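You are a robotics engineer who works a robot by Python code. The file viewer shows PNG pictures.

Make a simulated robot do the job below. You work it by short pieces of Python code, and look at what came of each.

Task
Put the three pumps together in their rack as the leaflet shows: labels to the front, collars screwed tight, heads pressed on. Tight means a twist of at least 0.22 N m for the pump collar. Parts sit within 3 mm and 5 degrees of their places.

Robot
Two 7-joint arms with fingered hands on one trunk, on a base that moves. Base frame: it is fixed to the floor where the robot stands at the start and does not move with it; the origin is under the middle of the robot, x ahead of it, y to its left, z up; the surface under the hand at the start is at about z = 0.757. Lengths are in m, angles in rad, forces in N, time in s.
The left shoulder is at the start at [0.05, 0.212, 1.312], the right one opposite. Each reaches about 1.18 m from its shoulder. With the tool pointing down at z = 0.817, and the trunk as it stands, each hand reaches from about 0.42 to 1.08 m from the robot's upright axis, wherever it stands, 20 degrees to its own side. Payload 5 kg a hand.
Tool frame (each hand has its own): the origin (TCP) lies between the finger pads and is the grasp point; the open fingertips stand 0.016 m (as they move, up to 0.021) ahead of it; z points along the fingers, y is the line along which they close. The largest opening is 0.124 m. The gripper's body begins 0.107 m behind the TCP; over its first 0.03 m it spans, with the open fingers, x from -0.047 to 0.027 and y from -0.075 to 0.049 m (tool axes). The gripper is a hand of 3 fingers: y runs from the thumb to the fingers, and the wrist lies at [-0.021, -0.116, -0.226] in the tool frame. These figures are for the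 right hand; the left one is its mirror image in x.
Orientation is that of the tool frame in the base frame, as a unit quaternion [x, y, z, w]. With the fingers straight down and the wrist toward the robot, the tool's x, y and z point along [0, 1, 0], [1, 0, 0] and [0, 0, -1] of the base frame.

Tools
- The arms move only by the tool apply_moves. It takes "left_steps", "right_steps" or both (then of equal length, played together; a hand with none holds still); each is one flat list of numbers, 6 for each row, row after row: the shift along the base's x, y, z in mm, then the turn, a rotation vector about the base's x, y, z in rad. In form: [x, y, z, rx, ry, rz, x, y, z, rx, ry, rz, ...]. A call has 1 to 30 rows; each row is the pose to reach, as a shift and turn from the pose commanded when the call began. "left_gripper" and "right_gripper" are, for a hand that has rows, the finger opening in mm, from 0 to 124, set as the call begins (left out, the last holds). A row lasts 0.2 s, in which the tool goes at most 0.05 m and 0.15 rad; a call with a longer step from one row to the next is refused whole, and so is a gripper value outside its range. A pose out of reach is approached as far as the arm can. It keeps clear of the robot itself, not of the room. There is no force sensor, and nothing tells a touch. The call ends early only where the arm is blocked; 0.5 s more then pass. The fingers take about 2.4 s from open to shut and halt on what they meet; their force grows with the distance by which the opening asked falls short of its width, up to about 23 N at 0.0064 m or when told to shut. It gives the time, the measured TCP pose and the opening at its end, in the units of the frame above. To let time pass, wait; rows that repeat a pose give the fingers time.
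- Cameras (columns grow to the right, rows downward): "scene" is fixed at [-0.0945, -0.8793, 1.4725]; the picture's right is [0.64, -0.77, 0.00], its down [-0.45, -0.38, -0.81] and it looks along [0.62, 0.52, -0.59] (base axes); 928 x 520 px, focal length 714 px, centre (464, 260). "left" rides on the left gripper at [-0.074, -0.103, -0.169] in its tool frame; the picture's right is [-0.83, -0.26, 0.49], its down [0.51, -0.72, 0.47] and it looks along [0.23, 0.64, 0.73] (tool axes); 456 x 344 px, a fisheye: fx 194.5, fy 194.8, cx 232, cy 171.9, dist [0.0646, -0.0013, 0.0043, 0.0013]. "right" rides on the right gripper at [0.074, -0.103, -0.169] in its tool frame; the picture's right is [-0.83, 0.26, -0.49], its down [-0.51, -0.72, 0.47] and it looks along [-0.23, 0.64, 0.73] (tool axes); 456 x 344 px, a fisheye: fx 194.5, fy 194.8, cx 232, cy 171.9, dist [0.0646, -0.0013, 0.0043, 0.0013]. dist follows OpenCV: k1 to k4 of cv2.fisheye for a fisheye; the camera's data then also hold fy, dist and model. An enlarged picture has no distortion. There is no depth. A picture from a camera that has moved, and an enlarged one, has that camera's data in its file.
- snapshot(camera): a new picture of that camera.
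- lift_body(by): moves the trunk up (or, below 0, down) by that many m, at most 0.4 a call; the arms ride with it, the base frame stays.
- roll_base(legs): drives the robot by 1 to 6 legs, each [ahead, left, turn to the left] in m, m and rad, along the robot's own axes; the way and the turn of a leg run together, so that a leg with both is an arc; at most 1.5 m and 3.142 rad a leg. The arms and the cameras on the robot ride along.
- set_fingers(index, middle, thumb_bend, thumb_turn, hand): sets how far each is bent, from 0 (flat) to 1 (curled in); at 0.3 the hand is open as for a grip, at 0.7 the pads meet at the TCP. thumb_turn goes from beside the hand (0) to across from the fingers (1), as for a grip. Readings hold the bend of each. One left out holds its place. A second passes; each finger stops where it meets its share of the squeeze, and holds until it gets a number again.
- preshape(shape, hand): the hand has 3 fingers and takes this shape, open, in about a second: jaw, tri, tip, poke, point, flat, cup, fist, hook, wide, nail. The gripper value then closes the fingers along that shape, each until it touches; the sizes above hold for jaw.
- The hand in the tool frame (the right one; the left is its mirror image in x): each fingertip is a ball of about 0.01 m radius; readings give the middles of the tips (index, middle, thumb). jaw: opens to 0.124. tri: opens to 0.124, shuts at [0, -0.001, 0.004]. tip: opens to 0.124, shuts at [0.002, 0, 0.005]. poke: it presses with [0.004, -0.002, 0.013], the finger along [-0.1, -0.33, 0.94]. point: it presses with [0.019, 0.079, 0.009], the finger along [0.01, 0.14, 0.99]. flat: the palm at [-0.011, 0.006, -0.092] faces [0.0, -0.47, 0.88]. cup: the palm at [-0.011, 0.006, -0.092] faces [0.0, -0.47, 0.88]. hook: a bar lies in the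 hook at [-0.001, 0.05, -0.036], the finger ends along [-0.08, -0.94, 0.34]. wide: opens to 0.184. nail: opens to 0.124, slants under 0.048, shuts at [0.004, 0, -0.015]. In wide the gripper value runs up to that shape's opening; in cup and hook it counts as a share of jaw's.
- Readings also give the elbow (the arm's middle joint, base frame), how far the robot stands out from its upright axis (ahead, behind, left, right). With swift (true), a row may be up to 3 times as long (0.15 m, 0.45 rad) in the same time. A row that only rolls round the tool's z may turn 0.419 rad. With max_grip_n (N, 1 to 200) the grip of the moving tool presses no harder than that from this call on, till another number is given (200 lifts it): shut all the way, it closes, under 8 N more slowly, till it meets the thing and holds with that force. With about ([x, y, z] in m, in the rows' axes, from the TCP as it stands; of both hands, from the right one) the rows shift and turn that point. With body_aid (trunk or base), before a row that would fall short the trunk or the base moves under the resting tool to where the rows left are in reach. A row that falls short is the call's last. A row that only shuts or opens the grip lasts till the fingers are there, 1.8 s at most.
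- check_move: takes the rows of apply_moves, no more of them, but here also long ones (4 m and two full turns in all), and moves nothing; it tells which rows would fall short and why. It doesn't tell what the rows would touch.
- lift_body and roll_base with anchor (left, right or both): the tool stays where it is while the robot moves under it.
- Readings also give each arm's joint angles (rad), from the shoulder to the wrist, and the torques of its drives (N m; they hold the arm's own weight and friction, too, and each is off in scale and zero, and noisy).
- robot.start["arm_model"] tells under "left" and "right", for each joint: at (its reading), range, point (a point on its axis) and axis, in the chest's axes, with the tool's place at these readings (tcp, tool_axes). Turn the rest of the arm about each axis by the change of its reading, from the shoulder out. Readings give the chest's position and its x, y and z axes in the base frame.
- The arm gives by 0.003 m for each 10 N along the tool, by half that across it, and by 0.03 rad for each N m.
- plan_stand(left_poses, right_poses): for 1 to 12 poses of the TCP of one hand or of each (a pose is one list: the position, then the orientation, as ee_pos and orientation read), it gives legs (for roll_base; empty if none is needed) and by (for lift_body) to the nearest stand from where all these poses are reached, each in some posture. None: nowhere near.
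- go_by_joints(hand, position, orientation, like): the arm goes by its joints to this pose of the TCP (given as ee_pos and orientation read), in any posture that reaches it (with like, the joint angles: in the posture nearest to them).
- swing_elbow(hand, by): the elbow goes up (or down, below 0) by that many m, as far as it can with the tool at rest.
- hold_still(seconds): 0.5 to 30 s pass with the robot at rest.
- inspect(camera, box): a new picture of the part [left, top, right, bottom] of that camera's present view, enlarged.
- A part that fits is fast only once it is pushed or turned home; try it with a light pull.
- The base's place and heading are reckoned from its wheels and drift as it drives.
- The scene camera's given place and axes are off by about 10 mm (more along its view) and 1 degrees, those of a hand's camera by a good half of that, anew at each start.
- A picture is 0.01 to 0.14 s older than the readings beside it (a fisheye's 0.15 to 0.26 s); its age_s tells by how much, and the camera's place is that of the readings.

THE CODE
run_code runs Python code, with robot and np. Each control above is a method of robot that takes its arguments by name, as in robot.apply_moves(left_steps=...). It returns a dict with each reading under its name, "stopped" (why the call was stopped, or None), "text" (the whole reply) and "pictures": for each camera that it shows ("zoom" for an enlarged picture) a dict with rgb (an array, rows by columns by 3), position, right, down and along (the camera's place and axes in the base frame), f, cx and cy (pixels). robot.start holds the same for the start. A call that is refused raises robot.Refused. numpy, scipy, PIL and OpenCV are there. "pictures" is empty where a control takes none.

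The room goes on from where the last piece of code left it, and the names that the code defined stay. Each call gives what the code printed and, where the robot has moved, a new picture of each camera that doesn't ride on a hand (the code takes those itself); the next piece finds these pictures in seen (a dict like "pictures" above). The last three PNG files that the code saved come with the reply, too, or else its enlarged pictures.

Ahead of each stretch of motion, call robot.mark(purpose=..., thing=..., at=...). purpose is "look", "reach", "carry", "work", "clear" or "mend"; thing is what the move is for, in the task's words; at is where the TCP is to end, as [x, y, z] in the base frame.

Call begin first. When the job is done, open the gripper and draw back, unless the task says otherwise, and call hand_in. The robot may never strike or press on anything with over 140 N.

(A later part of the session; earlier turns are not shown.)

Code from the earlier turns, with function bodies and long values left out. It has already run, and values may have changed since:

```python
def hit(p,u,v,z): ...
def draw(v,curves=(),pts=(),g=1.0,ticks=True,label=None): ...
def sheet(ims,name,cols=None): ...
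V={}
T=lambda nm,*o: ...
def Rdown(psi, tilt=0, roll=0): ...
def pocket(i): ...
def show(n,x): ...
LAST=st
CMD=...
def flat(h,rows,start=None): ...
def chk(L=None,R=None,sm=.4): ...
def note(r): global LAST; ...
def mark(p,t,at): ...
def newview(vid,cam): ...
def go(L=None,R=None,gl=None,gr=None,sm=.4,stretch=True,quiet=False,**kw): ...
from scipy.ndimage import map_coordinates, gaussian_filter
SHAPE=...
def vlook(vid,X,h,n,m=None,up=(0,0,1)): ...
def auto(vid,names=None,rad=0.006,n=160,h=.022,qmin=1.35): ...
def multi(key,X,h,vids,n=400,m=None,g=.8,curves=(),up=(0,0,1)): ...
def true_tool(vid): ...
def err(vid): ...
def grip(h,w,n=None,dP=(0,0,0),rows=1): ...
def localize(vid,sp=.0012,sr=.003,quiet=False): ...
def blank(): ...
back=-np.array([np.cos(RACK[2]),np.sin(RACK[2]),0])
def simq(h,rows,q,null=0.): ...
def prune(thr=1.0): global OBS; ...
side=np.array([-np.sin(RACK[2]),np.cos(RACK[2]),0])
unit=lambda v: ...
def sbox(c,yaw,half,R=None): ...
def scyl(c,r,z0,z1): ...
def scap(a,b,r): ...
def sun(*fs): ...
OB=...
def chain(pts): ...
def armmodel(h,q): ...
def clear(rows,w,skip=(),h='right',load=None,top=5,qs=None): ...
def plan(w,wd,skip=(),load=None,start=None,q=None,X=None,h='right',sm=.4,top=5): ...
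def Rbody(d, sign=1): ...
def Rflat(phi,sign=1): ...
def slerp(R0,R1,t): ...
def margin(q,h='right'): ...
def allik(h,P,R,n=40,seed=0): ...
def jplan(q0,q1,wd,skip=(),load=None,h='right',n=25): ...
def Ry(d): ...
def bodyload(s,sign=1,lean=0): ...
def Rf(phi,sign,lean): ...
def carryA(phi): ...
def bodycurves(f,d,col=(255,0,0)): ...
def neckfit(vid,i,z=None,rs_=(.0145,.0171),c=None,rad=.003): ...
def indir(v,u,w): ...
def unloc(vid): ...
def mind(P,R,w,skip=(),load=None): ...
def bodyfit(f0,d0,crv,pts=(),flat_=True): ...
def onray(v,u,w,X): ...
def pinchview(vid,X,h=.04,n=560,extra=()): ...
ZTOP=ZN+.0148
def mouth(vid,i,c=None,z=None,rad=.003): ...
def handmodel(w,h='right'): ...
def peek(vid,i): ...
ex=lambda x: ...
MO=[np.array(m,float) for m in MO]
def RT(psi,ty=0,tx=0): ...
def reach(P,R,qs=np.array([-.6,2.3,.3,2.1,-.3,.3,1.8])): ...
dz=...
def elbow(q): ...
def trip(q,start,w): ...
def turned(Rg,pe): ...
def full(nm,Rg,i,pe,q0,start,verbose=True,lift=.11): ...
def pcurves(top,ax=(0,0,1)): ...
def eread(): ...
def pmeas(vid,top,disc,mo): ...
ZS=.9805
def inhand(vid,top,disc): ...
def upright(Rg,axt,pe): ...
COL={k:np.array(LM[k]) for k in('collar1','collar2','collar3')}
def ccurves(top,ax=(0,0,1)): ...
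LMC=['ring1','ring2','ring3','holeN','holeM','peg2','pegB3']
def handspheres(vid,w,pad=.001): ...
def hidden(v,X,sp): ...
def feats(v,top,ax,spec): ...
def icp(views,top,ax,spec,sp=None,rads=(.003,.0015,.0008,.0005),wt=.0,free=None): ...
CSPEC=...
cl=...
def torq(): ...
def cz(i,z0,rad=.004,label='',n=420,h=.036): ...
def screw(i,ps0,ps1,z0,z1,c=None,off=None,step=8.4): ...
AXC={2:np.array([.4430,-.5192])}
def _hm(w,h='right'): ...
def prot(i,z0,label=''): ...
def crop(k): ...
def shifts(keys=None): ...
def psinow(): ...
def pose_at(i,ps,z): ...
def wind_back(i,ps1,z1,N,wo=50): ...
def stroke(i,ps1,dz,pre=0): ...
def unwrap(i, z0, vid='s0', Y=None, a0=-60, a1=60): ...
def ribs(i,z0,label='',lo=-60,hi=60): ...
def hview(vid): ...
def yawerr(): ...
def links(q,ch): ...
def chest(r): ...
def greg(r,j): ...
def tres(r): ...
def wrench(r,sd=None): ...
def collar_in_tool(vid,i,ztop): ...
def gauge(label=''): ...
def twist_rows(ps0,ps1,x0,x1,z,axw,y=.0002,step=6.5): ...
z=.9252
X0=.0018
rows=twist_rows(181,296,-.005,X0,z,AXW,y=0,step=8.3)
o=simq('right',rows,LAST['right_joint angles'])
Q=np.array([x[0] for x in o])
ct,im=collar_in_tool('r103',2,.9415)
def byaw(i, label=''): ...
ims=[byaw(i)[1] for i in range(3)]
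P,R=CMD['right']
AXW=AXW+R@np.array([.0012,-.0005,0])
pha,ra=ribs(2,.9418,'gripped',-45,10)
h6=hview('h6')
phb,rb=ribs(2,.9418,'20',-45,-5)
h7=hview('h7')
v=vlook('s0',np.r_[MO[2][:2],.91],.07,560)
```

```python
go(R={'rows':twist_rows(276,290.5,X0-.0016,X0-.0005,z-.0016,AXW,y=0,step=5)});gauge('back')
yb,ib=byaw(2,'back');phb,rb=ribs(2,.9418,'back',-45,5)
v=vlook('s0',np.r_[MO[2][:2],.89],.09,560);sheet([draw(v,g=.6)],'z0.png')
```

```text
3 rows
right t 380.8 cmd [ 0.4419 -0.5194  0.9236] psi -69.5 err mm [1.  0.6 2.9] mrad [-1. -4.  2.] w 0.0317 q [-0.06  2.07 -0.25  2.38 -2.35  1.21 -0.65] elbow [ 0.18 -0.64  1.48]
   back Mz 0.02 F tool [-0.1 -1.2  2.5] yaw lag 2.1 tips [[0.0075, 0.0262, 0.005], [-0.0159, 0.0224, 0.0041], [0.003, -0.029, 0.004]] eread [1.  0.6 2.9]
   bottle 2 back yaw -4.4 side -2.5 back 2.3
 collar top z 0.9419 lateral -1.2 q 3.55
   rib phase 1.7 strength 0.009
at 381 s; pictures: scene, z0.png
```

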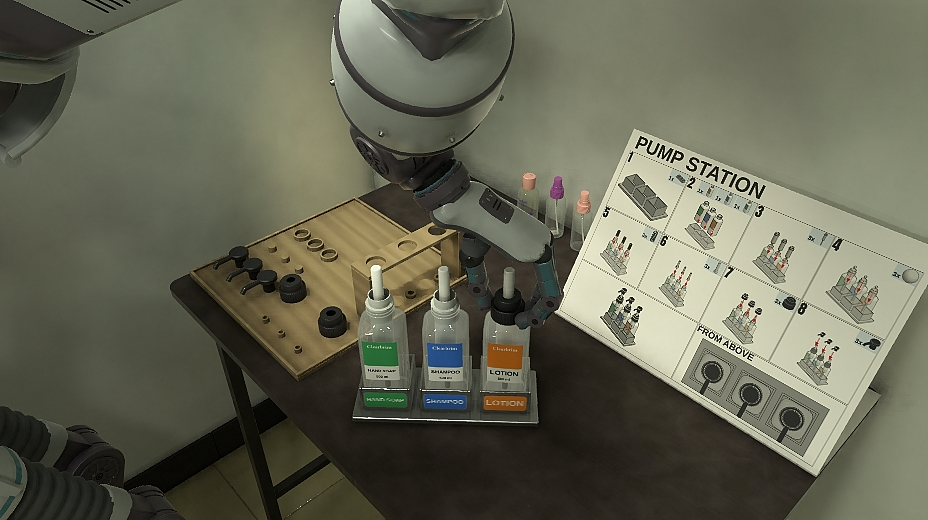

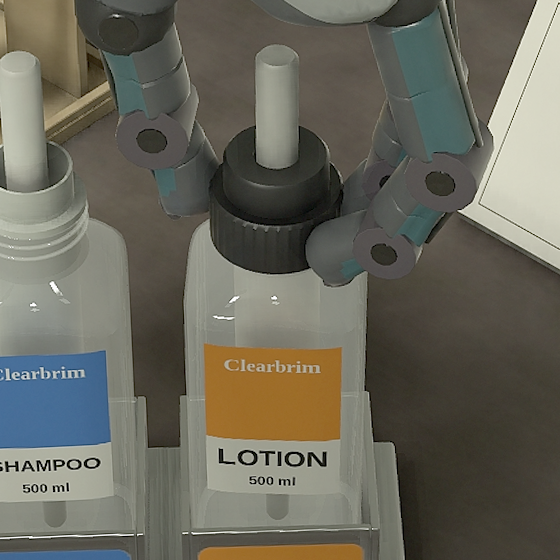

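```python
go(R={'rows':twist_rows(290.5,295,X0-.0005,X0-.0005,z-.0022,AXW,y=-.0005,step=2.5)});gauge('back')
yb,ib=byaw(2,'back')
if abs(yb)<2:
    mark('clear','collar',CMD['right'][0]+[0,0,.09])
    grip('right',52,10);yb,ib=byaw(2,'let go');pp,imp=prot(2,.9415,'done');phb,rb=ribs(2,.9418,'back',-45,15);shifts()
v=vlook('s0',np.r_[MO[2][:2],.89],.09,560);sheet([draw(v,g=.6)],'z0.png')
```

```text
2 rows
right t 381.7 cmd [ 0.4422 -0.52    0.923 ] psi -65.0 err mm [-0.7  1.9  2.4] mrad [ 0. -2. -1.] w 0.0333 q [-0.02  2.09 -0.3   2.39 -2.4   1.15 -0.68] elbow [ 0.18 -0.63  1.49]
   back Mz 0.03 F tool [ 0.3 -0.6  3.2] yaw lag -0.7 tips [[0.0089, 0.026, 0.0053], [-0.0152, 0.023, 0.0038], [0.002, -0.0279, 0.0032]] eread [-0.7  1.9  2.4]
   bottle 2 back yaw 2.4 side 1.1 back 1.5
at 382 s; pictures: scene, z0.png
```

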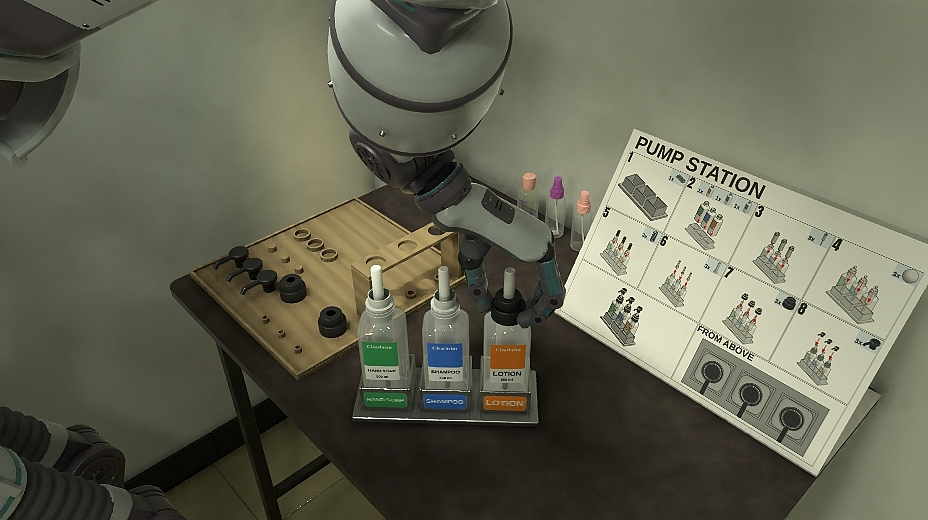

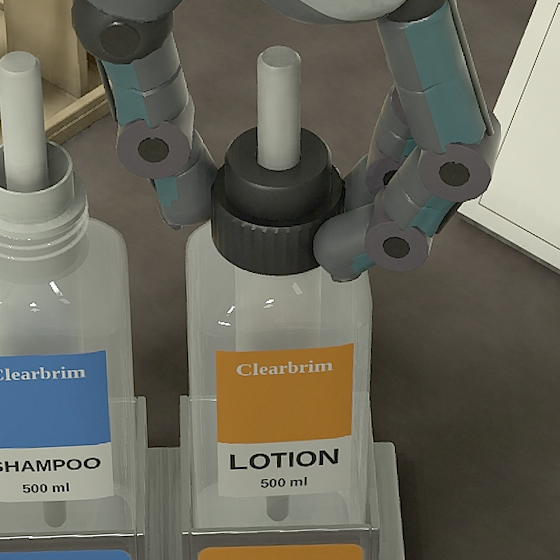

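```python
mark('clear','collar',CMD['right'][0]+[0,0,.09])
grip('right',52,10);yb,ib=byaw(2,'let go');pp,imp=prot(2,.9415,'done');phb,rb=ribs(2,.9418,'back',-45,15);shifts()
v=vlook('s0',np.r_[MO[2][:2],.89],.09,560);sheet([draw(v,g=.6),imp],'z0.png')
```

```text
t 383.0 w 0.0509 tips [[0.009, 0.036, 0.0051], [-0.015, 0.0346, 0.0051], [0.0003, -0.0371, 0.0044]]
   bottle 2 let go yaw 2.7 side 1.2 back 1.5
done collar top z 0.9412 lateral -0.9 q 3.60
   stem top 0.9801  stands out 38.90 mm
 collar top z 0.9412 lateral -0.8 q 3.72
   rib phase 8.8 strength 0.013
   shifts mm {'L': (0.0, 0.0, 0.99), 'R': (0.0, 0.0, 1.0), 'b0': (0.1, 0.0, 0.99), 'b1': (0.1, -0.1, 0.99), 'b2': (2.9, 0.1, 0.34)}
at 383 s; pictures: scene, z0.png
```

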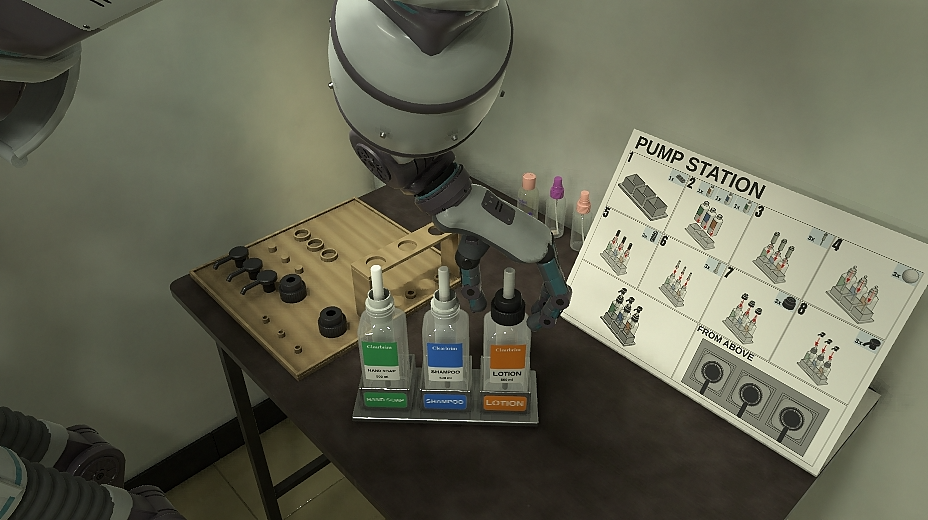

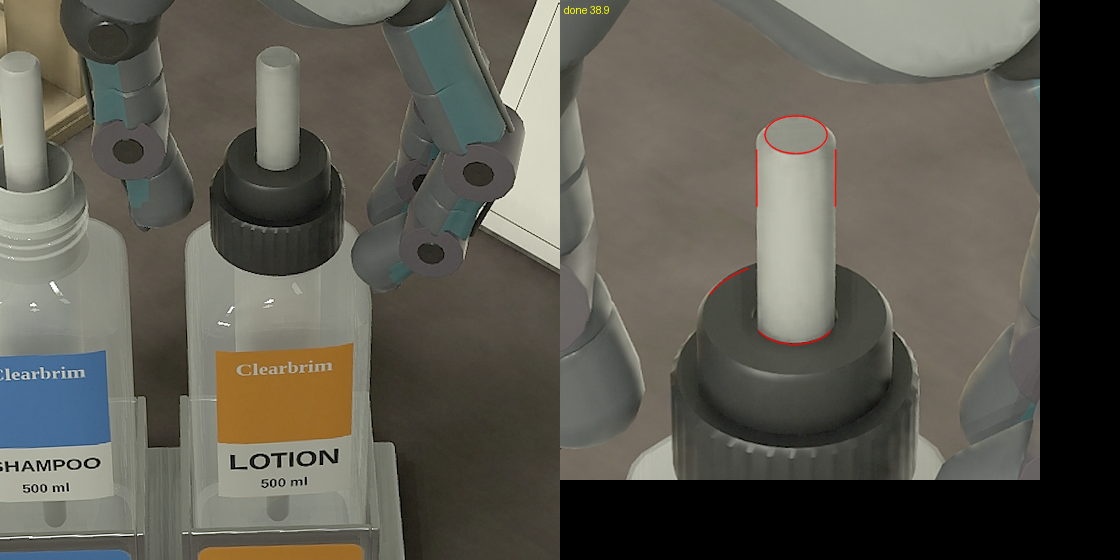

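```python
OB['top2']=scyl(MO[2],.0212,.91,.9415)
CG=np.array([-.002,0.0005,.0045]);ZG=.7785
def minds(P,R,w,skip=()):
    S,nm=handmodel(w);X=P+S[:,:3]@R.T;o=[]
    for n_,f in OB.items():
        if n_ in skip: continue
        d=f(X)-S[:,3];o.append((round(1000*d.min()),n_,nm[d.argmin()]))
    return sorted(o)[:3]
for nm,rng in(('collar1',(160,165,170,175,180,185,25,30,35,40)),('collar3',(30,35,40,45,50,85,90,95,100,105,110,115,120,125))):
    for psi in rng:
        R=Rdown(psi);P=np.r_[COL[nm][:2],ZG]-R@CG;q,e,er,m=reach(P,R);q2,e2,er2,m=reach(P+[0,0,.06],R)
        print(nm,psi,'reach %.0f %.0f'%(e*1000+er*300,e2*1000+er2*300),minds(P,R,.05,(nm,'tray','table')))
blank()
```

```text
collar1 160 reach 0 0 [(-4, 'head3', 'middle'), (33, 'rim', 'index'), (38, 'head2', 'middle')]
collar1 165 reach 0 0 [(0, 'head3', 'middle'), (33, 'rim', 'index'), (42, 'head2', 'middle')]
collar1 170 reach 0 0 [(3, 'head3', 'middle'), (34, 'rim', 'index'), (45, 'head2', 'middle')]
collar1 175 reach 3 0 [(6, 'head3', 'middle'), (33, 'rim', 'middle'), (48, 'head2', 'middle')]
collar1 180 reach 12 0 [(9, 'head3', 'middle'), (33, 'rim', 'middle'), (51, 'ring3', 'thumb')]
collar1 185 reach 20 0 [(13, 'head3', 'middle'), (32, 'rim', 'middle'), (49, 'ring3', 'thumb')]
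collar1 25 reach 0 33 [(19, 'head3', 'index'), (36, 'ring3', 'middle'), (46, 'head2', 'index')]
collar1 30 reach 0 28 [(16, 'head3', 'index'), (36, 'ring3', 'middle'), (42, 'head2', 'index')]
collar1 35 reach 0 21 [(13, 'head3', 'index'), (36, 'ring3', 'middle'), (38, 'head2', 'index')]
collar1 40 reach 0 14 [(10, 'head3', 'index'), (33, 'head2', 'index'), (36, 'ring3', 'middle')]
collar3 30 reach 0 23 [(-3, 'stand', 'middle'), (16, 'rim', 'thumb'), (25, 'stem0', 'wrist')]
collar3 35 reach 0 14 [(1, 'stand', 'middle'), (14, 'rim', 'thumb'), (16, 'stem0', 'wrist')]
collar3 40 reach 0 5 [(4, 'stand', 'middle'), (7, 'stem0', 'wrist'), (12, 'rim', 'thumb')]
collar3 45 reach 0 0 [(-2, 'stem0', 'wrist'), (5, 'stand', 'palm'), (10, 'rim', 'thumb')]
collar3 50 reach 0 0 [(-9, 'stem0', 'wrist'), (6, 'stand', 'palm'), (8, 'rim', 'thumb')]
collar3 85 reach 0 0 [(-4, 'stem0', 'wrist'), (3, 'rim', 'thumb'), (14, 'top0', 'wrist')]
collar3 90 reach 0 0 [(3, 'rim', 'thumb'), (4, 'stem0', 'wrist'), (19, 'top0', 'wrist')]
collar3 95 reach 0 0 [(3, 'rim', 'thumb'), (13, 'stem0', 'wrist'), (16, 'top0', 'camera')]
collar3 100 reach 0 0 [(4, 'rim', 'thumb'), (8, 'top0', 'camera'), (12, 'stem0', 'camera')]
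collar3 105 reach 0 0 [(2, 'top0', 'camera'), (4, 'rim', 'thumb'), (4, 'stem0', 'camera')]
collar3 110 reach 0 0 [(0, 'stem0', 'camera'), (0, 'top0', 'camera'), (5, 'rim', 'thumb')]
collar3 115 reach 0 0 [(1, 'top0', 'camera'), (2, 'stem0', 'camera'), (6, 'stand', 'thumb')]
collar3 120 reach 0 0 [(3, 'stand', 'thumb'), (5, 'top0', 'camera'), (8, 'rim', 'thumb')]
collar3 125 reach 0 0 [(-1, 'stand', 'thumb'), (10, 'rim', 'thumb'), (13, 'top0', 'camera')]
at 383 s; pictures: z0.png
```

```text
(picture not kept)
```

```python
CG=np.array([-.005,0.0008,.0045])
P,R=CMD['right']
Rg=Rdown(171);Pg=np.r_[COL['collar1'][:2],ZG]-Rg@CG
w=[(P+[0,0,.09],R,.15),(np.r_[.42,-.30,1.02],Rdown(210)),(Pg+[0,-.005,.085],Rg),(Pg+[0,0,.03],Rg,.08)]
q=plan(w,.052,X=[COL['collar1']]);plan([(Pg,Rg)],.05,skip=('collar1','tray','table'),start=(Pg+[0,0,.03],Rg),q=q)
c=chk(R=w+[(Pg,Rg,.05)]);assert 'every row' in c['text']
mark('reach','collar',Pg)
go(R=w,gr=50)
newview('r104','right');ims=auto('r104',LMC+['collar1','collar3']);sheet(ims,'z1.png',8);localize('r104');err('r104')
Pt,Rt=true_tool('r104');d=(np.r_[COL['collar1'][:2],ZG+.03]-Pt)@Rt;print('collar in tool after descent',np.round(d*1000,1))
sheet(multi('c',COL['collar1']+[-.01,.01,0],.07,['s0','r104'],n=640,g=.6),'z0.png')
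```

```text
25 rows; q [-1.04  2.55  0.77  2.06 -1.03  0.99  1.17] elbow [ 0.46 -0.46  1.33] margins [0.11 0.02 1.8  0.06 0.48 0.57 1.83] err 0.000 step 0.14 view 0.070
  clear: top2 3 (thumb r0), bottle2 6 (thumb r0), top1 10 (thumb r0), stem1 12 (thumb r0), head3 12 (middle r24)
3 rows; q [-1.11  2.55  0.79  2.02 -1.08  0.99  1.17] elbow [ 0.47 -0.46  1.3 ] margins [0.04 0.02 1.78 0.46 1.78 1.02 1.83] err 0.000 step 0.03 
  clear: head3 6 (middle r1), rim 34 (index r2), head2 49 (middle r1), ring3 56 (thumb r2), collar3 72 (index r2)
28 rows: every row is in reach
right fingertips at the last pose, as now bent (base frame): [[0.366, -0.135, 0.779], [0.371, -0.112, 0.779], [0.439, -0.139, 0.78]]
25 rows
right t 388.5 cmd [ 0.4032 -0.1319  0.813 ] psi 171.0 err mm [ 0.2 -1.3  1.5] mrad [ 1. -4.  1.] w 0.0502 q [-1.04  2.54  0.77  2.06 -1.04  0.99  1.18] elbow [ 0.46 -0.46  1.33]
r104 VEX [1.9 0.7 1.7 0.8 2.6 0.3] {'ring2': 0.2, 'ring3': 0.1, 'holeN': 0.1, 'peg2': 0.1, 'pegB3': 0.0, 'collar1': 0.1, 'collar3': 0.2}
r104 camera says true-cmd mm [-0.1  1.   0.5] mrad [ 2.4 -3.8  2.1]
collar in tool after descent [-4.   0.5  5. ]
at 388 s; pictures: scene, z1.png, z0.png
```

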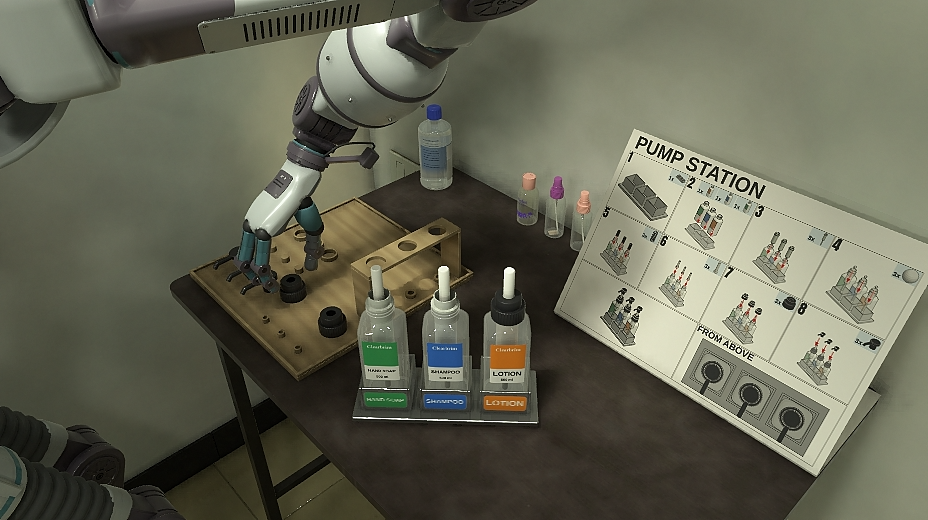

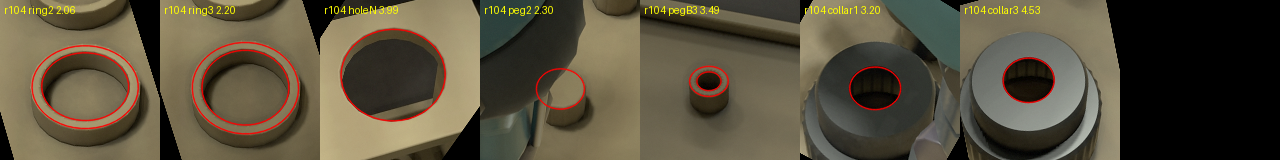

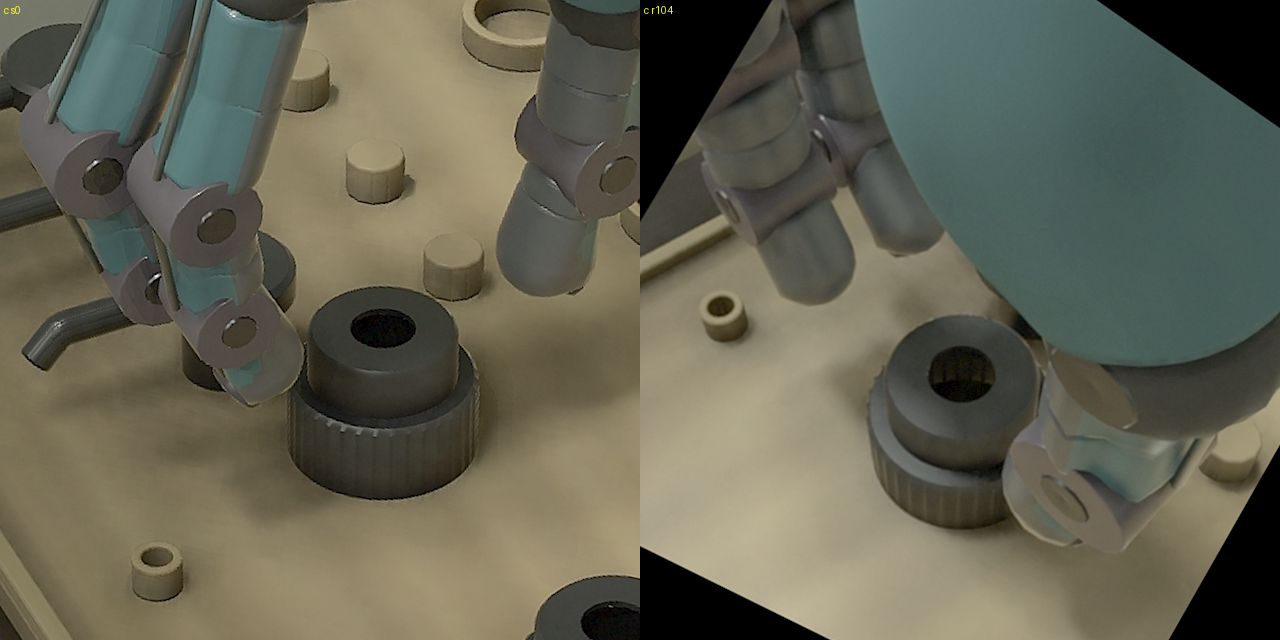

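```python
Pg2=Pg+[0,-.0003,-.0008]
go(R=[(Pg2,Rg,.05)])
newview('r105','right');auto('r105',['ring2','ring3','holeN','pegB3','collar1','collar3']);localize('r105');err('r105')
Pt,Rt=true_tool('r105');d=(np.r_[COL['collar1'][:2],ZG]-Pt)@Rt;print('collar in tool',np.round(d*1000,1))
ims=multi('c',COL['collar1']+[-.01,.01,0],.07,['s0','r105'],n=500,g=.6)
if abs(d[0]+.004)<.0025 and abs(d[1]-.0008)<.0025 and .002<d[2]<.007:
    r=grip('right',28,10,rows=3);assert .029<r['right_gripper_width']<.040
    mark('carry','collar',np.r_[MO[1][:2],.935])
    go(R=[(Pg2+[0,-.002,.04],Rg,.07)])
    SHAPE.pop('collar1',None);OB.pop('collar1',None)
    newview('r106','right');auto('r106',['ring2','ring3','holeN','pegB3','collar3']);localize('r106');err('r106')
    C=COL['collar1']+[0,-.002,.04];multi('c',C-[0,0,.014],.036,['s0','r106'],n=640,g=.55)
    top,ax,ims=icp([V[('c','s0')],V[('c','r106')]],C,[0,0,1],CSPEC,handspheres('r106',.036))
    Pt,Rt=true_tool('r106');CT=(top-Pt)@Rt;CA=ax@Rt;print(CT,CA)
sheet(ims,'z0.png')
```

```text
5 rows
right t 389.8 cmd [ 0.4032 -0.1322  0.7822] psi 171.0 err mm [-0.6 -0.2  1.2] mrad [ 1. -4.  1.] w 0.0502 q [-1.09  2.56  0.76  2.03 -1.07  0.96  1.16] elbow [ 0.47 -0.46  1.31]
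r105 VEX [ 2.5  0.7  1.3 -0.4  2.6 -0.4] {'ring3': 0.2, 'holeN': 0.1, 'pegB3': 0.1, 'collar1': 0.3, 'collar3': 0.1}
r105 camera says true-cmd mm [-0.7  0.1  1.2] mrad [ 0.8 -5.2  2.1]
collar in tool [-5.3  0.1  4.9]
t 391.2 w 0.0352 tips [[0.0089, 0.0254, 0.004], [-0.0162, 0.0257, 0.0049], [-0.0002, -0.0292, 0.0031]]
5 rows
right t 392.6 cmd [ 0.4032 -0.1342  0.8222] psi 171.0 err mm [-0.1 -0.8  1.7] mrad [ 1. -7.  1.] w 0.0352 q [-1.03  2.52  0.78  2.08 -1.04  1.01  1.18] elbow [ 0.46 -0.47  1.33]
r106 VEX [ 1.1  1.   1.4 -1.1  2.3 -0.8] {'ring2': 0.0, 'ring3': 0.1, 'holeN': 0.1, 'pegB3': 0.1, 'collar3': 0.1}
r106 camera says true-cmd mm [ 0.8 -0.8  0.3] mrad [ 3.1 -7.4  1.8]
top [ 0.4045 -0.1294  0.8377] axis [0.002 0.019 1.   ] n [91, 45] med 0.09
[-0.0057  0.0003 -0.0151] [-0.0231 -0.006  -0.9997]
at 393 s; pictures: scene, z0.png
```

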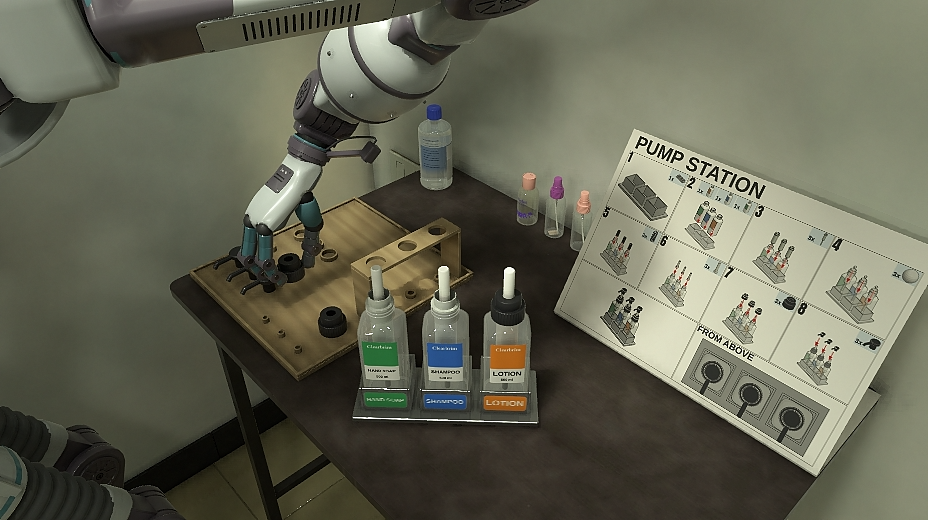

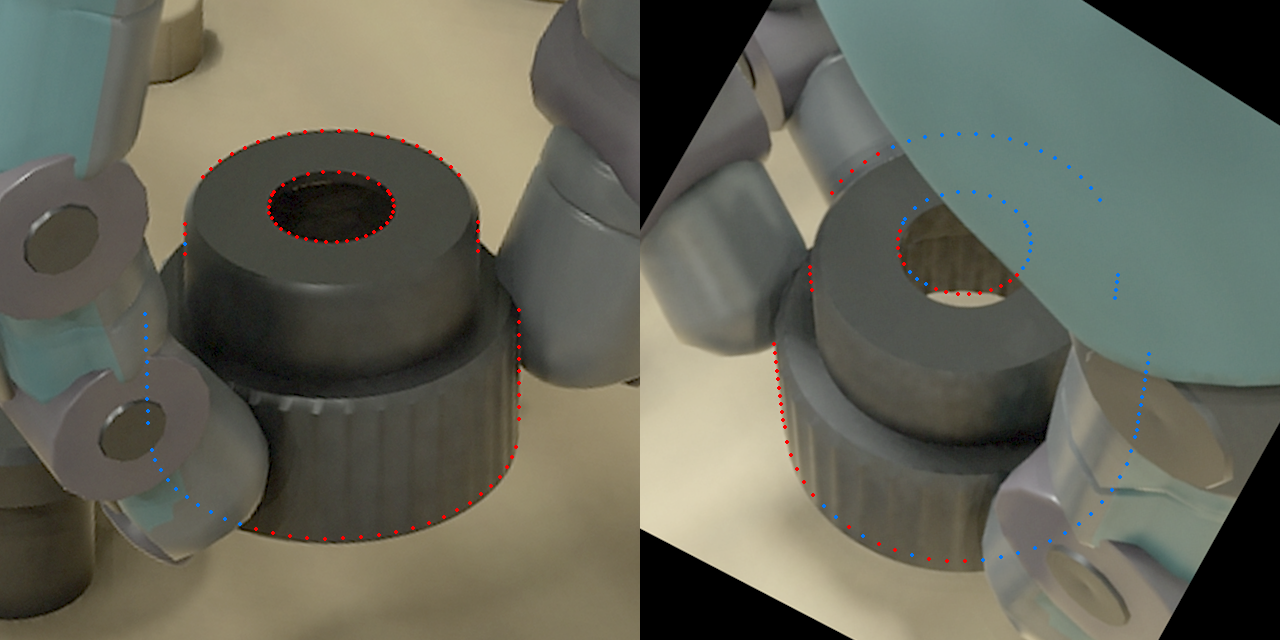

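```python
CT=np.array([-.005,.0008,-.0143]);CA=np.array([-.01,0,-1.])
P,R=CMD['right']
for pe in(250,258,265):
  for pm in(185,200):
    R2=Rdown(pe);P2=np.r_[MO[1][:2],ZS+.0045+.0307]-R2@CT
    w=[(P+[0,-.005,.07],R),(P+[.01,-.07,.19],Rdown(pm)),(P2+[0,.045,.02],Rdown(pe-12)),(P2+[0,0,.012],R2,.1),(P2,R2,.05)]
    q=plan(w,.036,load=cl,X=[np.r_[MO[1][:2],ZS]],top=2)
    q2=simq('right',[(P2-[0,0,.01*k],R2) for k in range(1,8)],q)[-1][0];print('   low',np.round(q2,2),np.round(elbow(q2),2))
blank()
```

```text
17 rows; q [-0.42  1.78  0.55  2.43 -1.82  1.92 -0.23] elbow [ 0.16 -0.68  1.35] margins [0.13 0.05 1.73 0.09 1.04 0.07 1.81] err 0.000 step 0.16 view 0.006
  clear: stem1 4 (load r16), head3 30 (load r0)
   low [-0.58  1.85  0.5   2.38 -1.92  1.77 -0.15] [ 0.19 -0.67  1.35]
16 rows; q [-0.41  1.78  0.53  2.43 -1.82  1.92 -0.23] elbow [ 0.16 -0.68  1.35] margins [0.13 0.05 1.72 0.08 1.04 0.08 1.81] err 0.000 step 0.18 view 0.009
  clear: stem1 4 (load r15), head3 29 (load r0)
   low [-0.56  1.85  0.49  2.38 -1.92  1.76 -0.15] [ 0.2  -0.67  1.36]
18 rows; q [-0.4   1.74  0.53  2.46 -1.92  1.92 -0.36] elbow [ 0.15 -0.68  1.34] margins [0.13 0.05 1.73 0.05 0.94 0.07 1.81] err 0.000 step 0.16 view -0.009
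  clear: stem1 4 (load r17), head3 30 (load r0)
   low [-0.56  1.82  0.48  2.42 -2.02  1.77 -0.27] [ 0.18 -0.67  1.35]
17 rows; q [-0.38  1.75  0.51  2.46 -1.92  1.92 -0.36] elbow [ 0.15 -0.68  1.35] margins [0.13 0.05 1.71 0.05 0.95 0.08 1.81] err 0.000 step 0.17 view -0.006
  clear: stem1 4 (load r16), head3 29 (load r0)
   low [-0.54  1.83  0.46  2.42 -2.02  1.76 -0.26] [ 0.18 -0.67  1.35]
19 rows; q [-0.38  1.7   0.51  2.49 -2.01  1.92 -0.49] elbow [ 0.13 -0.68  1.33] margins [0.13 0.05 1.72 0.02 0.86 0.07 1.81] err 0.001 step 0.17 view -0.025
  clear: stem1 4 (load r18), head3 30 (load r0)
   low [-0.53  1.79  0.45  2.45 -2.11  1.77 -0.38] [ 0.17 -0.68  1.34]
18 rows; q [-0.36  1.71  0.49  2.49 -2.    1.92 -0.49] elbow [ 0.13 -0.68  1.33] margins [0.13 0.05 1.71 0.02 0.86 0.08 1.81] err 0.001 step 0.17 view -0.023
  clear: stem1 4 (load r17), head3 29 (load r0)
   low [-0.52  1.79  0.43  2.45 -2.11  1.76 -0.37] [ 0.17 -0.68  1.34]
at 393 s; pictures: z0.png
```

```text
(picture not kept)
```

```python
pe=258;R2=Rdown(pe);P2=np.r_[MO[1][:2],ZS+.007+.0307]-R2@CT
w=[(P+[0,-.005,.07],R),(P+[.01,-.07,.19],Rdown(198)),(P2+[0,.045,.018],Rdown(pe-12)),(P2+[0,0,.008],R2,.1),(P2,R2,.06)]
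plan(w,.036,load=cl,top=3);c=chk(R=w);assert 'every row' in c['text']
go(R=w)
if LAST['right_elbow'][2]<1.47:
    r=robot.swing_elbow(hand='right',by=round(1.53-LAST['right_elbow'][2],2));note(r);print(r['stopped'],r['time_s'],r['right_joint angles'],r['right_elbow'],eread())
newview('r107','right');Pt,Rt=true_tool('r107')
X=np.r_[MO[1][:2],ZS+.006]
sheet(multi('c',X,.05,['s0','r107'],n=800,g=.6),'z0.png')
```

```text
16 rows; q [-0.38  1.74  0.52  2.47 -1.91  1.92 -0.36] elbow [ 0.15 -0.68  1.34] margins [0.13 0.05 1.72 0.05 0.95 0.08 1.81] err 0.000 step 0.17 
  clear: stem1 6 (load r15), head3 30 (load r0), stem0 31 (middle r10)
16 rows: every row is in reach
right fingertips at the last pose, as now bent (base frame): [[0.404, -0.483, 1.001], [0.379, -0.479, 1.0], [0.406, -0.428, 1.002]]
16 rows
right t 396.2 cmd [ 0.4007 -0.4567  1.0039] psi -102.0 err mm [-1.6  0.5  0.4] mrad [-2. -4. -1.] w 0.0328 q [-0.1   1.94  0.16  2.47 -1.83  1.71 -0.3 ] elbow [ 0.17 -0.66  1.44]
None 397.5 [-0.061, 2.171, 0.017, 2.468, -1.775, 1.473, -0.236] [0.201, -0.6064, 1.52] [-0.0014  0.0003  0.0001]
at 397 s; pictures: scene, z0.png
```

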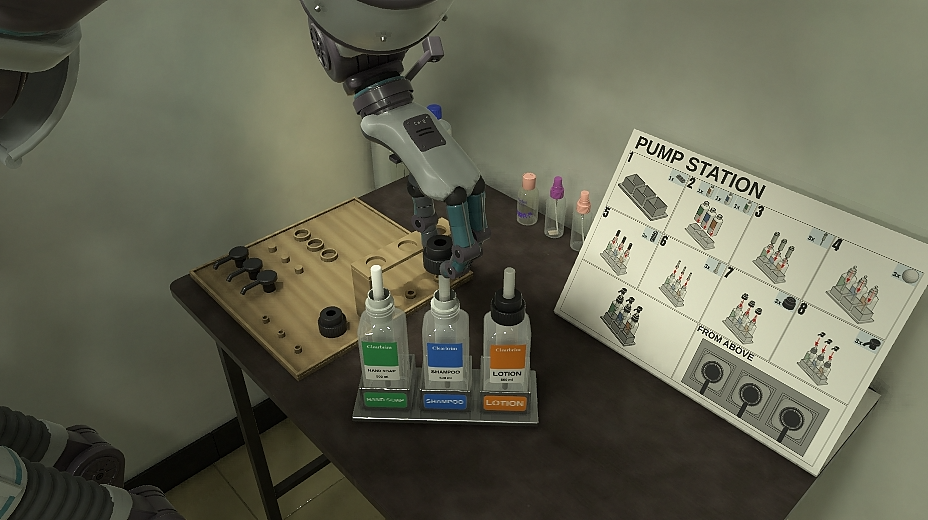

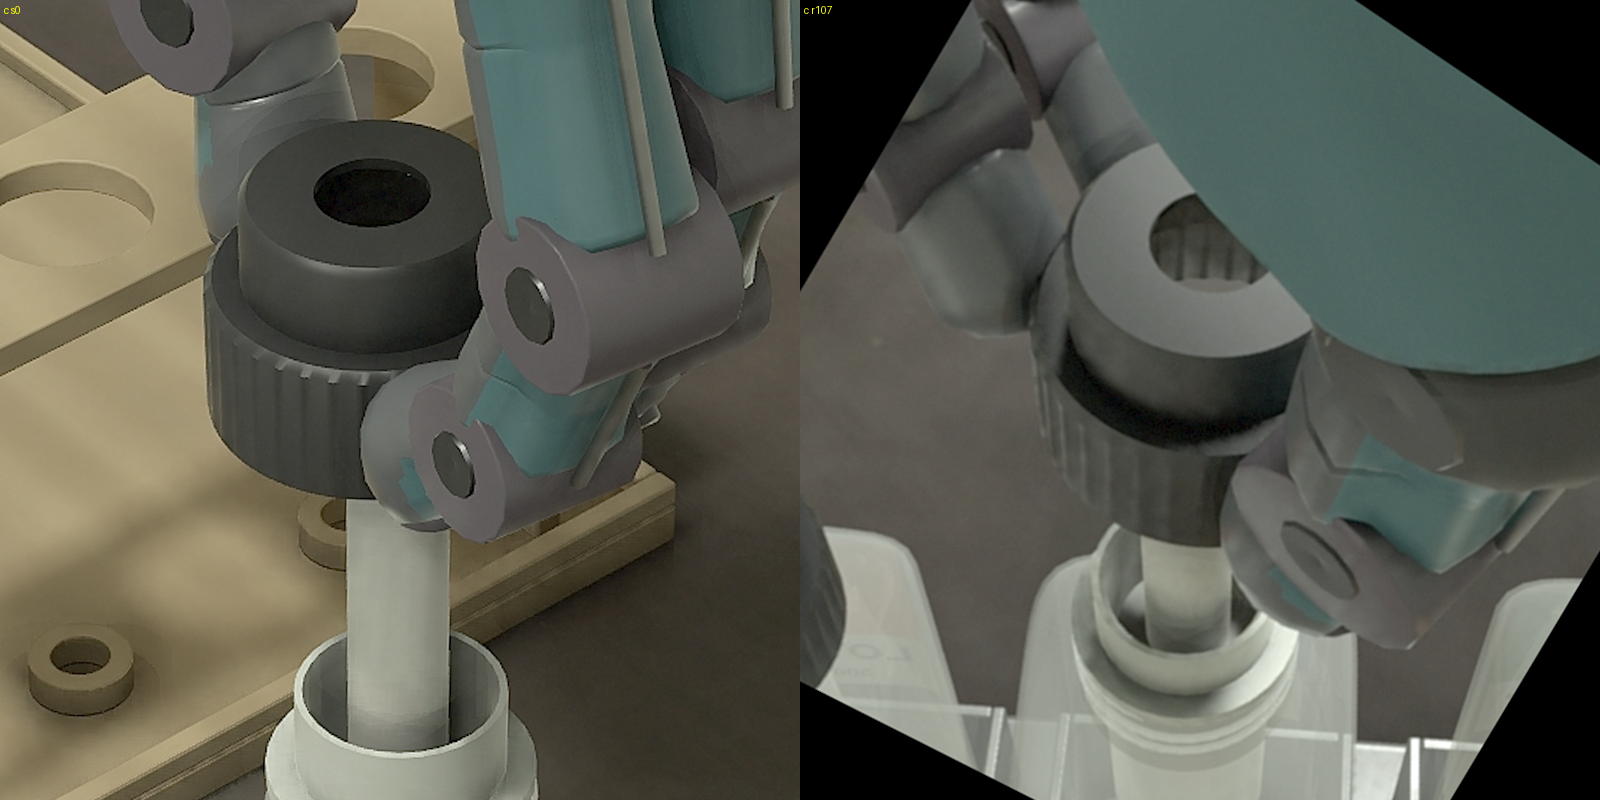

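```python
def lat(v,u,X):
    # sideways place, in m, of picture column u at the depth of X
    return (u+.5-v['cx'])/v['f']*((np.array(X)-v['position'])@v['along'])
def offset2(vs,vh,ua,ub,Xa,Xb):
    A=np.array([vs['right'][:2],vh['right'][:2]]);b=np.array([lat(vs,ua[0],Xa)-lat(vs,ub[0],Xb),lat(vh,ua[1],Xa)-lat(vh,ub[1],Xb)]);d=np.linalg.solve(A,b);print('sideways',np.round(b*1000,1),'offset',np.round(d*1000,1));return d
vs,vh=V[('c','s0')],V[('c','r107')]
d1=offset2(vs,vh,(372.5,411),(398,386),np.r_[MO[1][:2],1.018],np.r_[MO[1][:2],.958])
d2=offset2(vs,vh,(372.5,411),(401,382),np.r_[MO[1][:2],1.018],np.r_[MO[1][:2],ZTOP])
top=show('top',T('c',('s0',372.5,193),('r107',411,241)));print((top-Pt)@Rt,LAST['right_fingertips']);blank()
```

```text
sideways [-3.1  3.1] offset [3.1 6.9]
sideways [-3.5  3.9] offset [62.3 59.8]
top [ 0.3941 -0.4547  1.0181] [1.0, 1.0]
[-0.0061 -0.0002 -0.0134] [[0.0081, 0.0236, 0.0042], [-0.0162, 0.0263, 0.0049], [-0.0004, -0.0293, 0.0026]]
at 397 s; pictures: z0.png
```

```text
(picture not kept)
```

```python
M=show('mouth',T('c',('s0',401,690),('r107',382,614)))
hd=unit(np.r_[vs['along'][:2],0]);dd=(top-M)@hd;d=-(-.0033*vs['right']+dd*hd);d[2]=0;print('depth',dd,'shift',d,eread())
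assert np.linalg.norm(d)<.005
P,R=CMD['right'];d=d+.4*np.r_[eread()[:2],0];dz=.9725-top[2]
go(R=[(P+d+[0,0,-.008],R,.03),(P+d+[0,0,-.03],R,.06),(P+d+[0,0,dz],R,.025)])
newview('r108','right')
X=np.r_[MO[1][:2],ZTOP+.008]
sheet(multi('c',X,.046,['s0','r108'],n=700,g=.6),'z0.png')
```

```text
mouth [ 0.4001 -0.4543  0.9357] [1.2, 1.2]
depth -0.004744055446102277 shift [0.0057 0.0007 0.    ] [-0.0014  0.0003  0.0001]
Traceback (most recent call last):
  File "code228", line 3, in <module>
    assert np.linalg.norm(d)<.005
           ^^^^^^^^^^^^^^^^^^^^^^
AssertionError
at 397 s; pictures: none, as the robot has not moved
```

```python
M=show('mouth',T('c',('s0',401,690),('r107',382,578)))
dd=(top-M)@hd;d=-(-.0033*vs['right']+dd*hd);d[2]=0;print('depth',dd,'shift',d,eread())
assert np.linalg.norm(d)<.0045
P,R=CMD['right'];d=d+.4*np.r_[eread()[:2],0];dz=.9725-top[2]
go(R=[(P+d+[0,0,-.008],R,.03),(P+d+[0,0,-.03],R,.06),(P+d+[0,0,dz],R,.025)])
newview('r108','right')
X=np.r_[MO[1][:2],ZTOP+.008]
sheet(multi('c',X,.046,['s0','r108'],n=700,g=.6),'z0.png')
```

```text
mouth [ 0.3969 -0.4571  0.9391] [1.2, 1.2]
depth -0.0005445575573446833 shift [ 0.0026 -0.0021  0.    ] [-0.0014  0.0003  0.0001]
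9 rows
right t 399.4 cmd [ 0.4027 -0.4587  0.9583] psi -102.0 err mm [-0.1 -0.6  0.9] mrad [-2. -4. -1.] w 0.0332 q [-0.22  2.16  0.05  2.44 -1.86  1.44 -0.17] elbow [ 0.24 -0.61  1.5 ]
at 399 s; pictures: scene, z0.png
```

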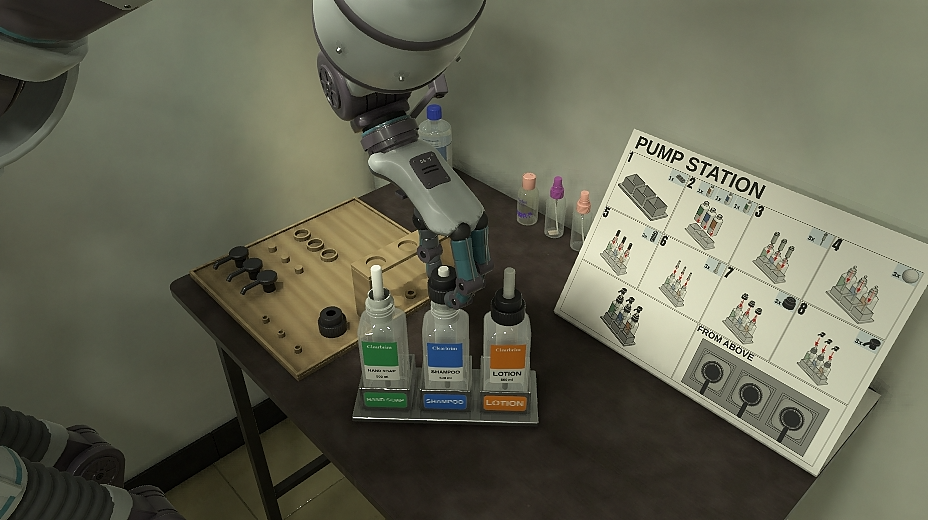

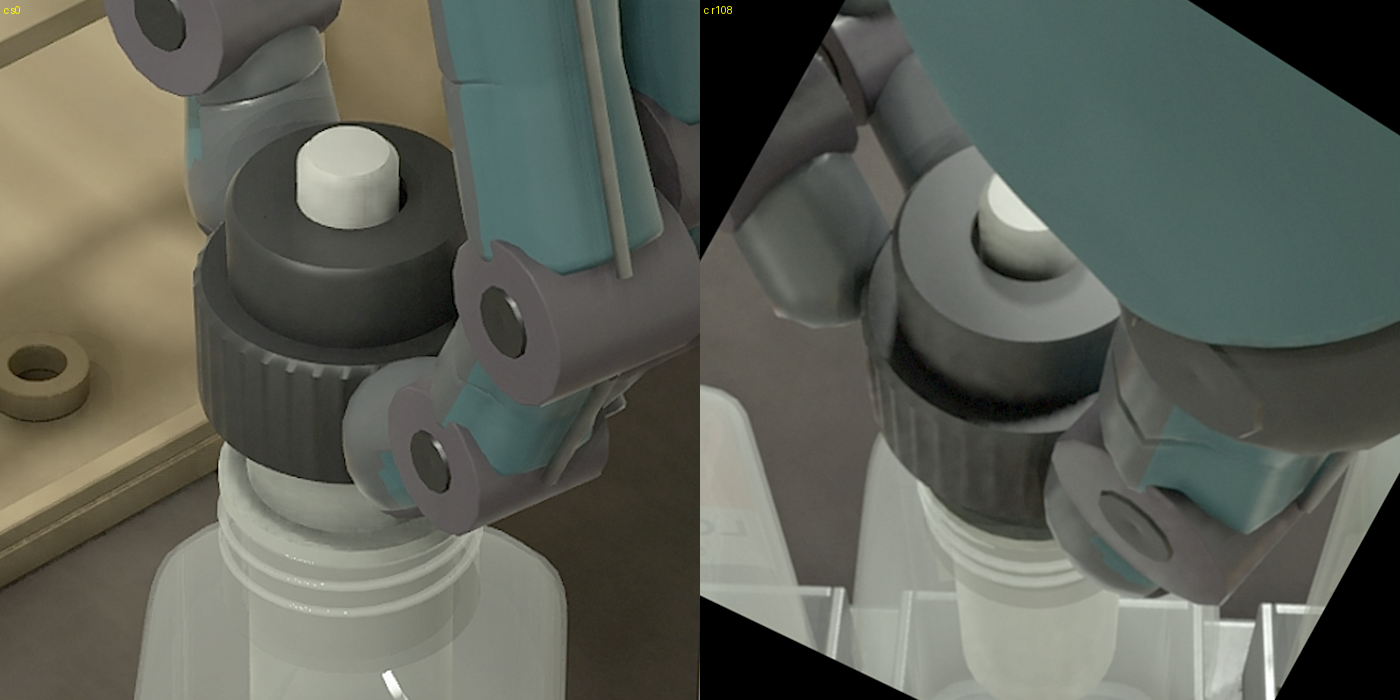

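```python
P,R=CMD['right']
go(R=[(np.r_[P[:2]+[-.0002,.0002],.940],R,.035),(np.r_[P[:2]+[-.0002,.0002],.9328],R,.015)])
gauge('down');p0,im=prot(1,.950,'start')
newview('r109','right');ct,im2=collar_in_tool('r109',1,.9497)
sheet([im,im2],'z0.png')
```

```text
7 rows
right t 401.2 cmd [ 0.4025 -0.4585  0.9328] psi -102.0 err mm [-0.1 -0.1  2.9] mrad [-2. -4. -1.] w 0.035 q [-0.3   2.16  0.08  2.42 -1.9   1.42 -0.14] elbow [ 0.25 -0.61  1.48]
   down Mz -0.10 F tool [ 0.8 -0.6  4.7] yaw lag -0.8 tips [[0.0094, 0.0235, 0.0049], [-0.0153, 0.0265, 0.0041], [0.0, -0.0283, 0.0031]] eread [-0.1 -0.1  2.9]
start collar top z 0.9493 lateral 0.0 q 2.64
   stem top 0.9801  stands out 30.77 mm
collar in tool [ -6.    1.1 -12.8] world [ 0.3954 -0.4592  0.9497] q 2.62
at 401 s; pictures: scene, z0.png
```

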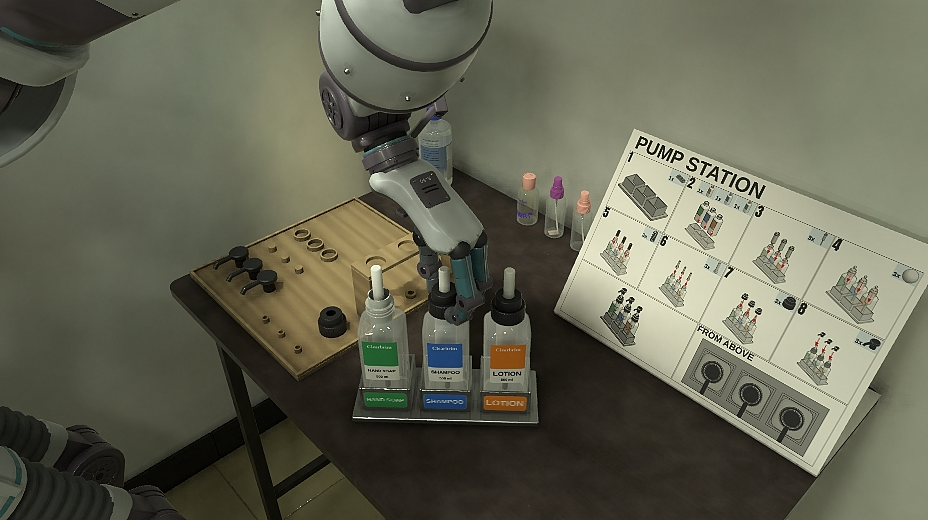

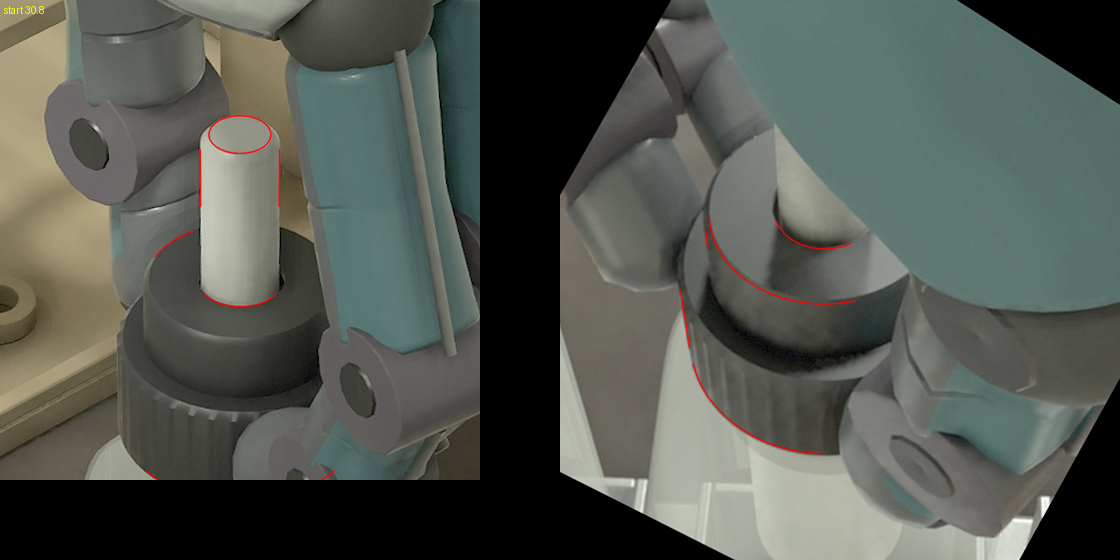

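```python
AXC[1]=np.array([.3962,-.4579]);GOFF=np.array([-.006,.0008,0])
def wind_back(i,ps1,z1,N,wo=50,goff=(-.002,.0004,0),wc=29):
    global GOFF
    ps0=psinow();z0=CMD['right'][0][2];g0=GOFF.copy();g1=np.array(goff)
    grip('right',wo,None)
    n=int(np.ceil(abs(ps1-ps0)/8.4));rows=[]
    for k in range(1,n+1):
        t=k/n;s=min(1,k/4);Rr=Rdown(ps0+(ps1-ps0)*t);Pp=np.r_[AXC[i],0]-Rr@(g0+(g1-g0)*s);Pp[2]=z0+(z1-z0)*s;rows.append((Pp,Rr))
    o=simq('right',rows,LAST['right_joint angles']);d=clear(rows,wo/1000,(f'stem{i}',f'top{i}',f'bottle{i}'),qs=np.array([x[0] for x in o]),top=2);assert d>.001
    c=robot.check_move(right_steps=flat('right',rows));assert 'every row' in c['text'],c['text']
    go(R={'rows':rows});GOFF=g1
    r=grip('right',wc,N,rows=2);assert .028<r['right_gripper_width']<.043,r['right_gripper_width']
def stroke(i,ps1,dz,pre=0):
    ps0=psinow();z0=CMD['right'][0][2]
    rows=screw(i,ps0,ps1,z0-pre,z0-pre-dz)
    c=robot.check_move(right_steps=flat('right',rows));assert 'every row' in c['text'],c['text']
    go(R={'rows':rows});gauge('end')
rows=screw(1,258,162,.9328,.932);clear(rows,.035,('stem1','top1','bottle1'))
mark('work','collar',pose_at(1,162,.925)[0])
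stroke(1,162,.0010,0)
p1,im1=prot(1,.9487,'stroke 1')
wind_back(1,270,.9335,5)
pa,ima=prot(1,.9485,'regrip')
stroke(1,162,.0012,.0003)
p2_,im=prot(1,.9473,'stroke 2');shifts(['L','R']);byaw(1)
sheet([im1,ima,im],'z0.png')
```

```text
clear: top0 14 (middle r11), top2 15 (thumb r11), bottle0 17 (middle r11), stem0 18 (middle r11), stem2 21 (thumb r11)
12 rows
right t 404.1 cmd [ 0.3951 -0.4639  0.9318] psi 162.0 err mm [-0.5  0.1  2.6] mrad [2. 4. 3.] w 0.034 q [-0.28  1.95  0.15  2.04 -1.02  1.41  0.72] elbow [ 0.2  -0.66  1.41]
   end Mz 0.01 F tool [ 0.9 -0.8  4.8] yaw lag 3.2 tips [[0.0094, 0.0235, 0.0049], [-0.0153, 0.0265, 0.0041], [0.0, -0.0283, 0.0031]] eread [-0.5  0.1  2.6]
stroke 1 collar top z 0.9487 lateral 0.7 q 2.89
   stem top 0.9806  stands out 31.84 mm
t 405.5 w 0.0499 tips [[0.0096, 0.0338, 0.005], [-0.0148, 0.0353, 0.005], [-0.0002, -0.036, 0.0029]]
  clear: top2 4 (index r12), bottle2 12 (index r12)
13 rows
right t 408.7 cmd [ 0.3982 -0.4575  0.9335] psi -90.0 err mm [-0.3 -0.2  2.7] mrad [0. 2. 0.] w 0.0502 q [-0.25  2.16 -0.01  2.48 -2.06  1.39 -0.25] elbow [ 0.24 -0.61  1.49]
t 409.8 w 0.0368 tips [[0.0081, 0.0272, 0.0039], [-0.0149, 0.0263, 0.0053], [0.0007, -0.0293, 0.0026]]
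regrip collar top z 0.9475 lateral 1.2 q 2.72
   stem top 0.9792  stands out 31.67 mm
13 rows
right t 412.9 cmd [ 0.396  -0.4599  0.932 ] psi 162.0 err mm [-0.5  0.4  1.5] mrad [-2.  3.  0.] w 0.034 q [-0.3   1.95  0.17  2.04 -1.02  1.4   0.73] elbow [ 0.2  -0.66  1.41]
   end Mz 0.03 F tool [ 1.2 -0.9  2.8] yaw lag 0.4 tips [[0.0087, 0.0257, 0.0055], [-0.0157, 0.0261, 0.0053], [0.0, -0.0295, 0.0031]] eread [-0.5  0.4  1.5]
stroke 2 collar top z 0.9468 lateral 0.9 q 2.99
   stem top 0.9797  stands out 32.85 mm
   shifts mm {'L': (0.0, 0.0, 0.99), 'R': (0.0, 0.0, 1.0)}
   bottle 1  yaw -4.8 side -0.2 back 1.6
at 413 s; pictures: scene, z0.png
```

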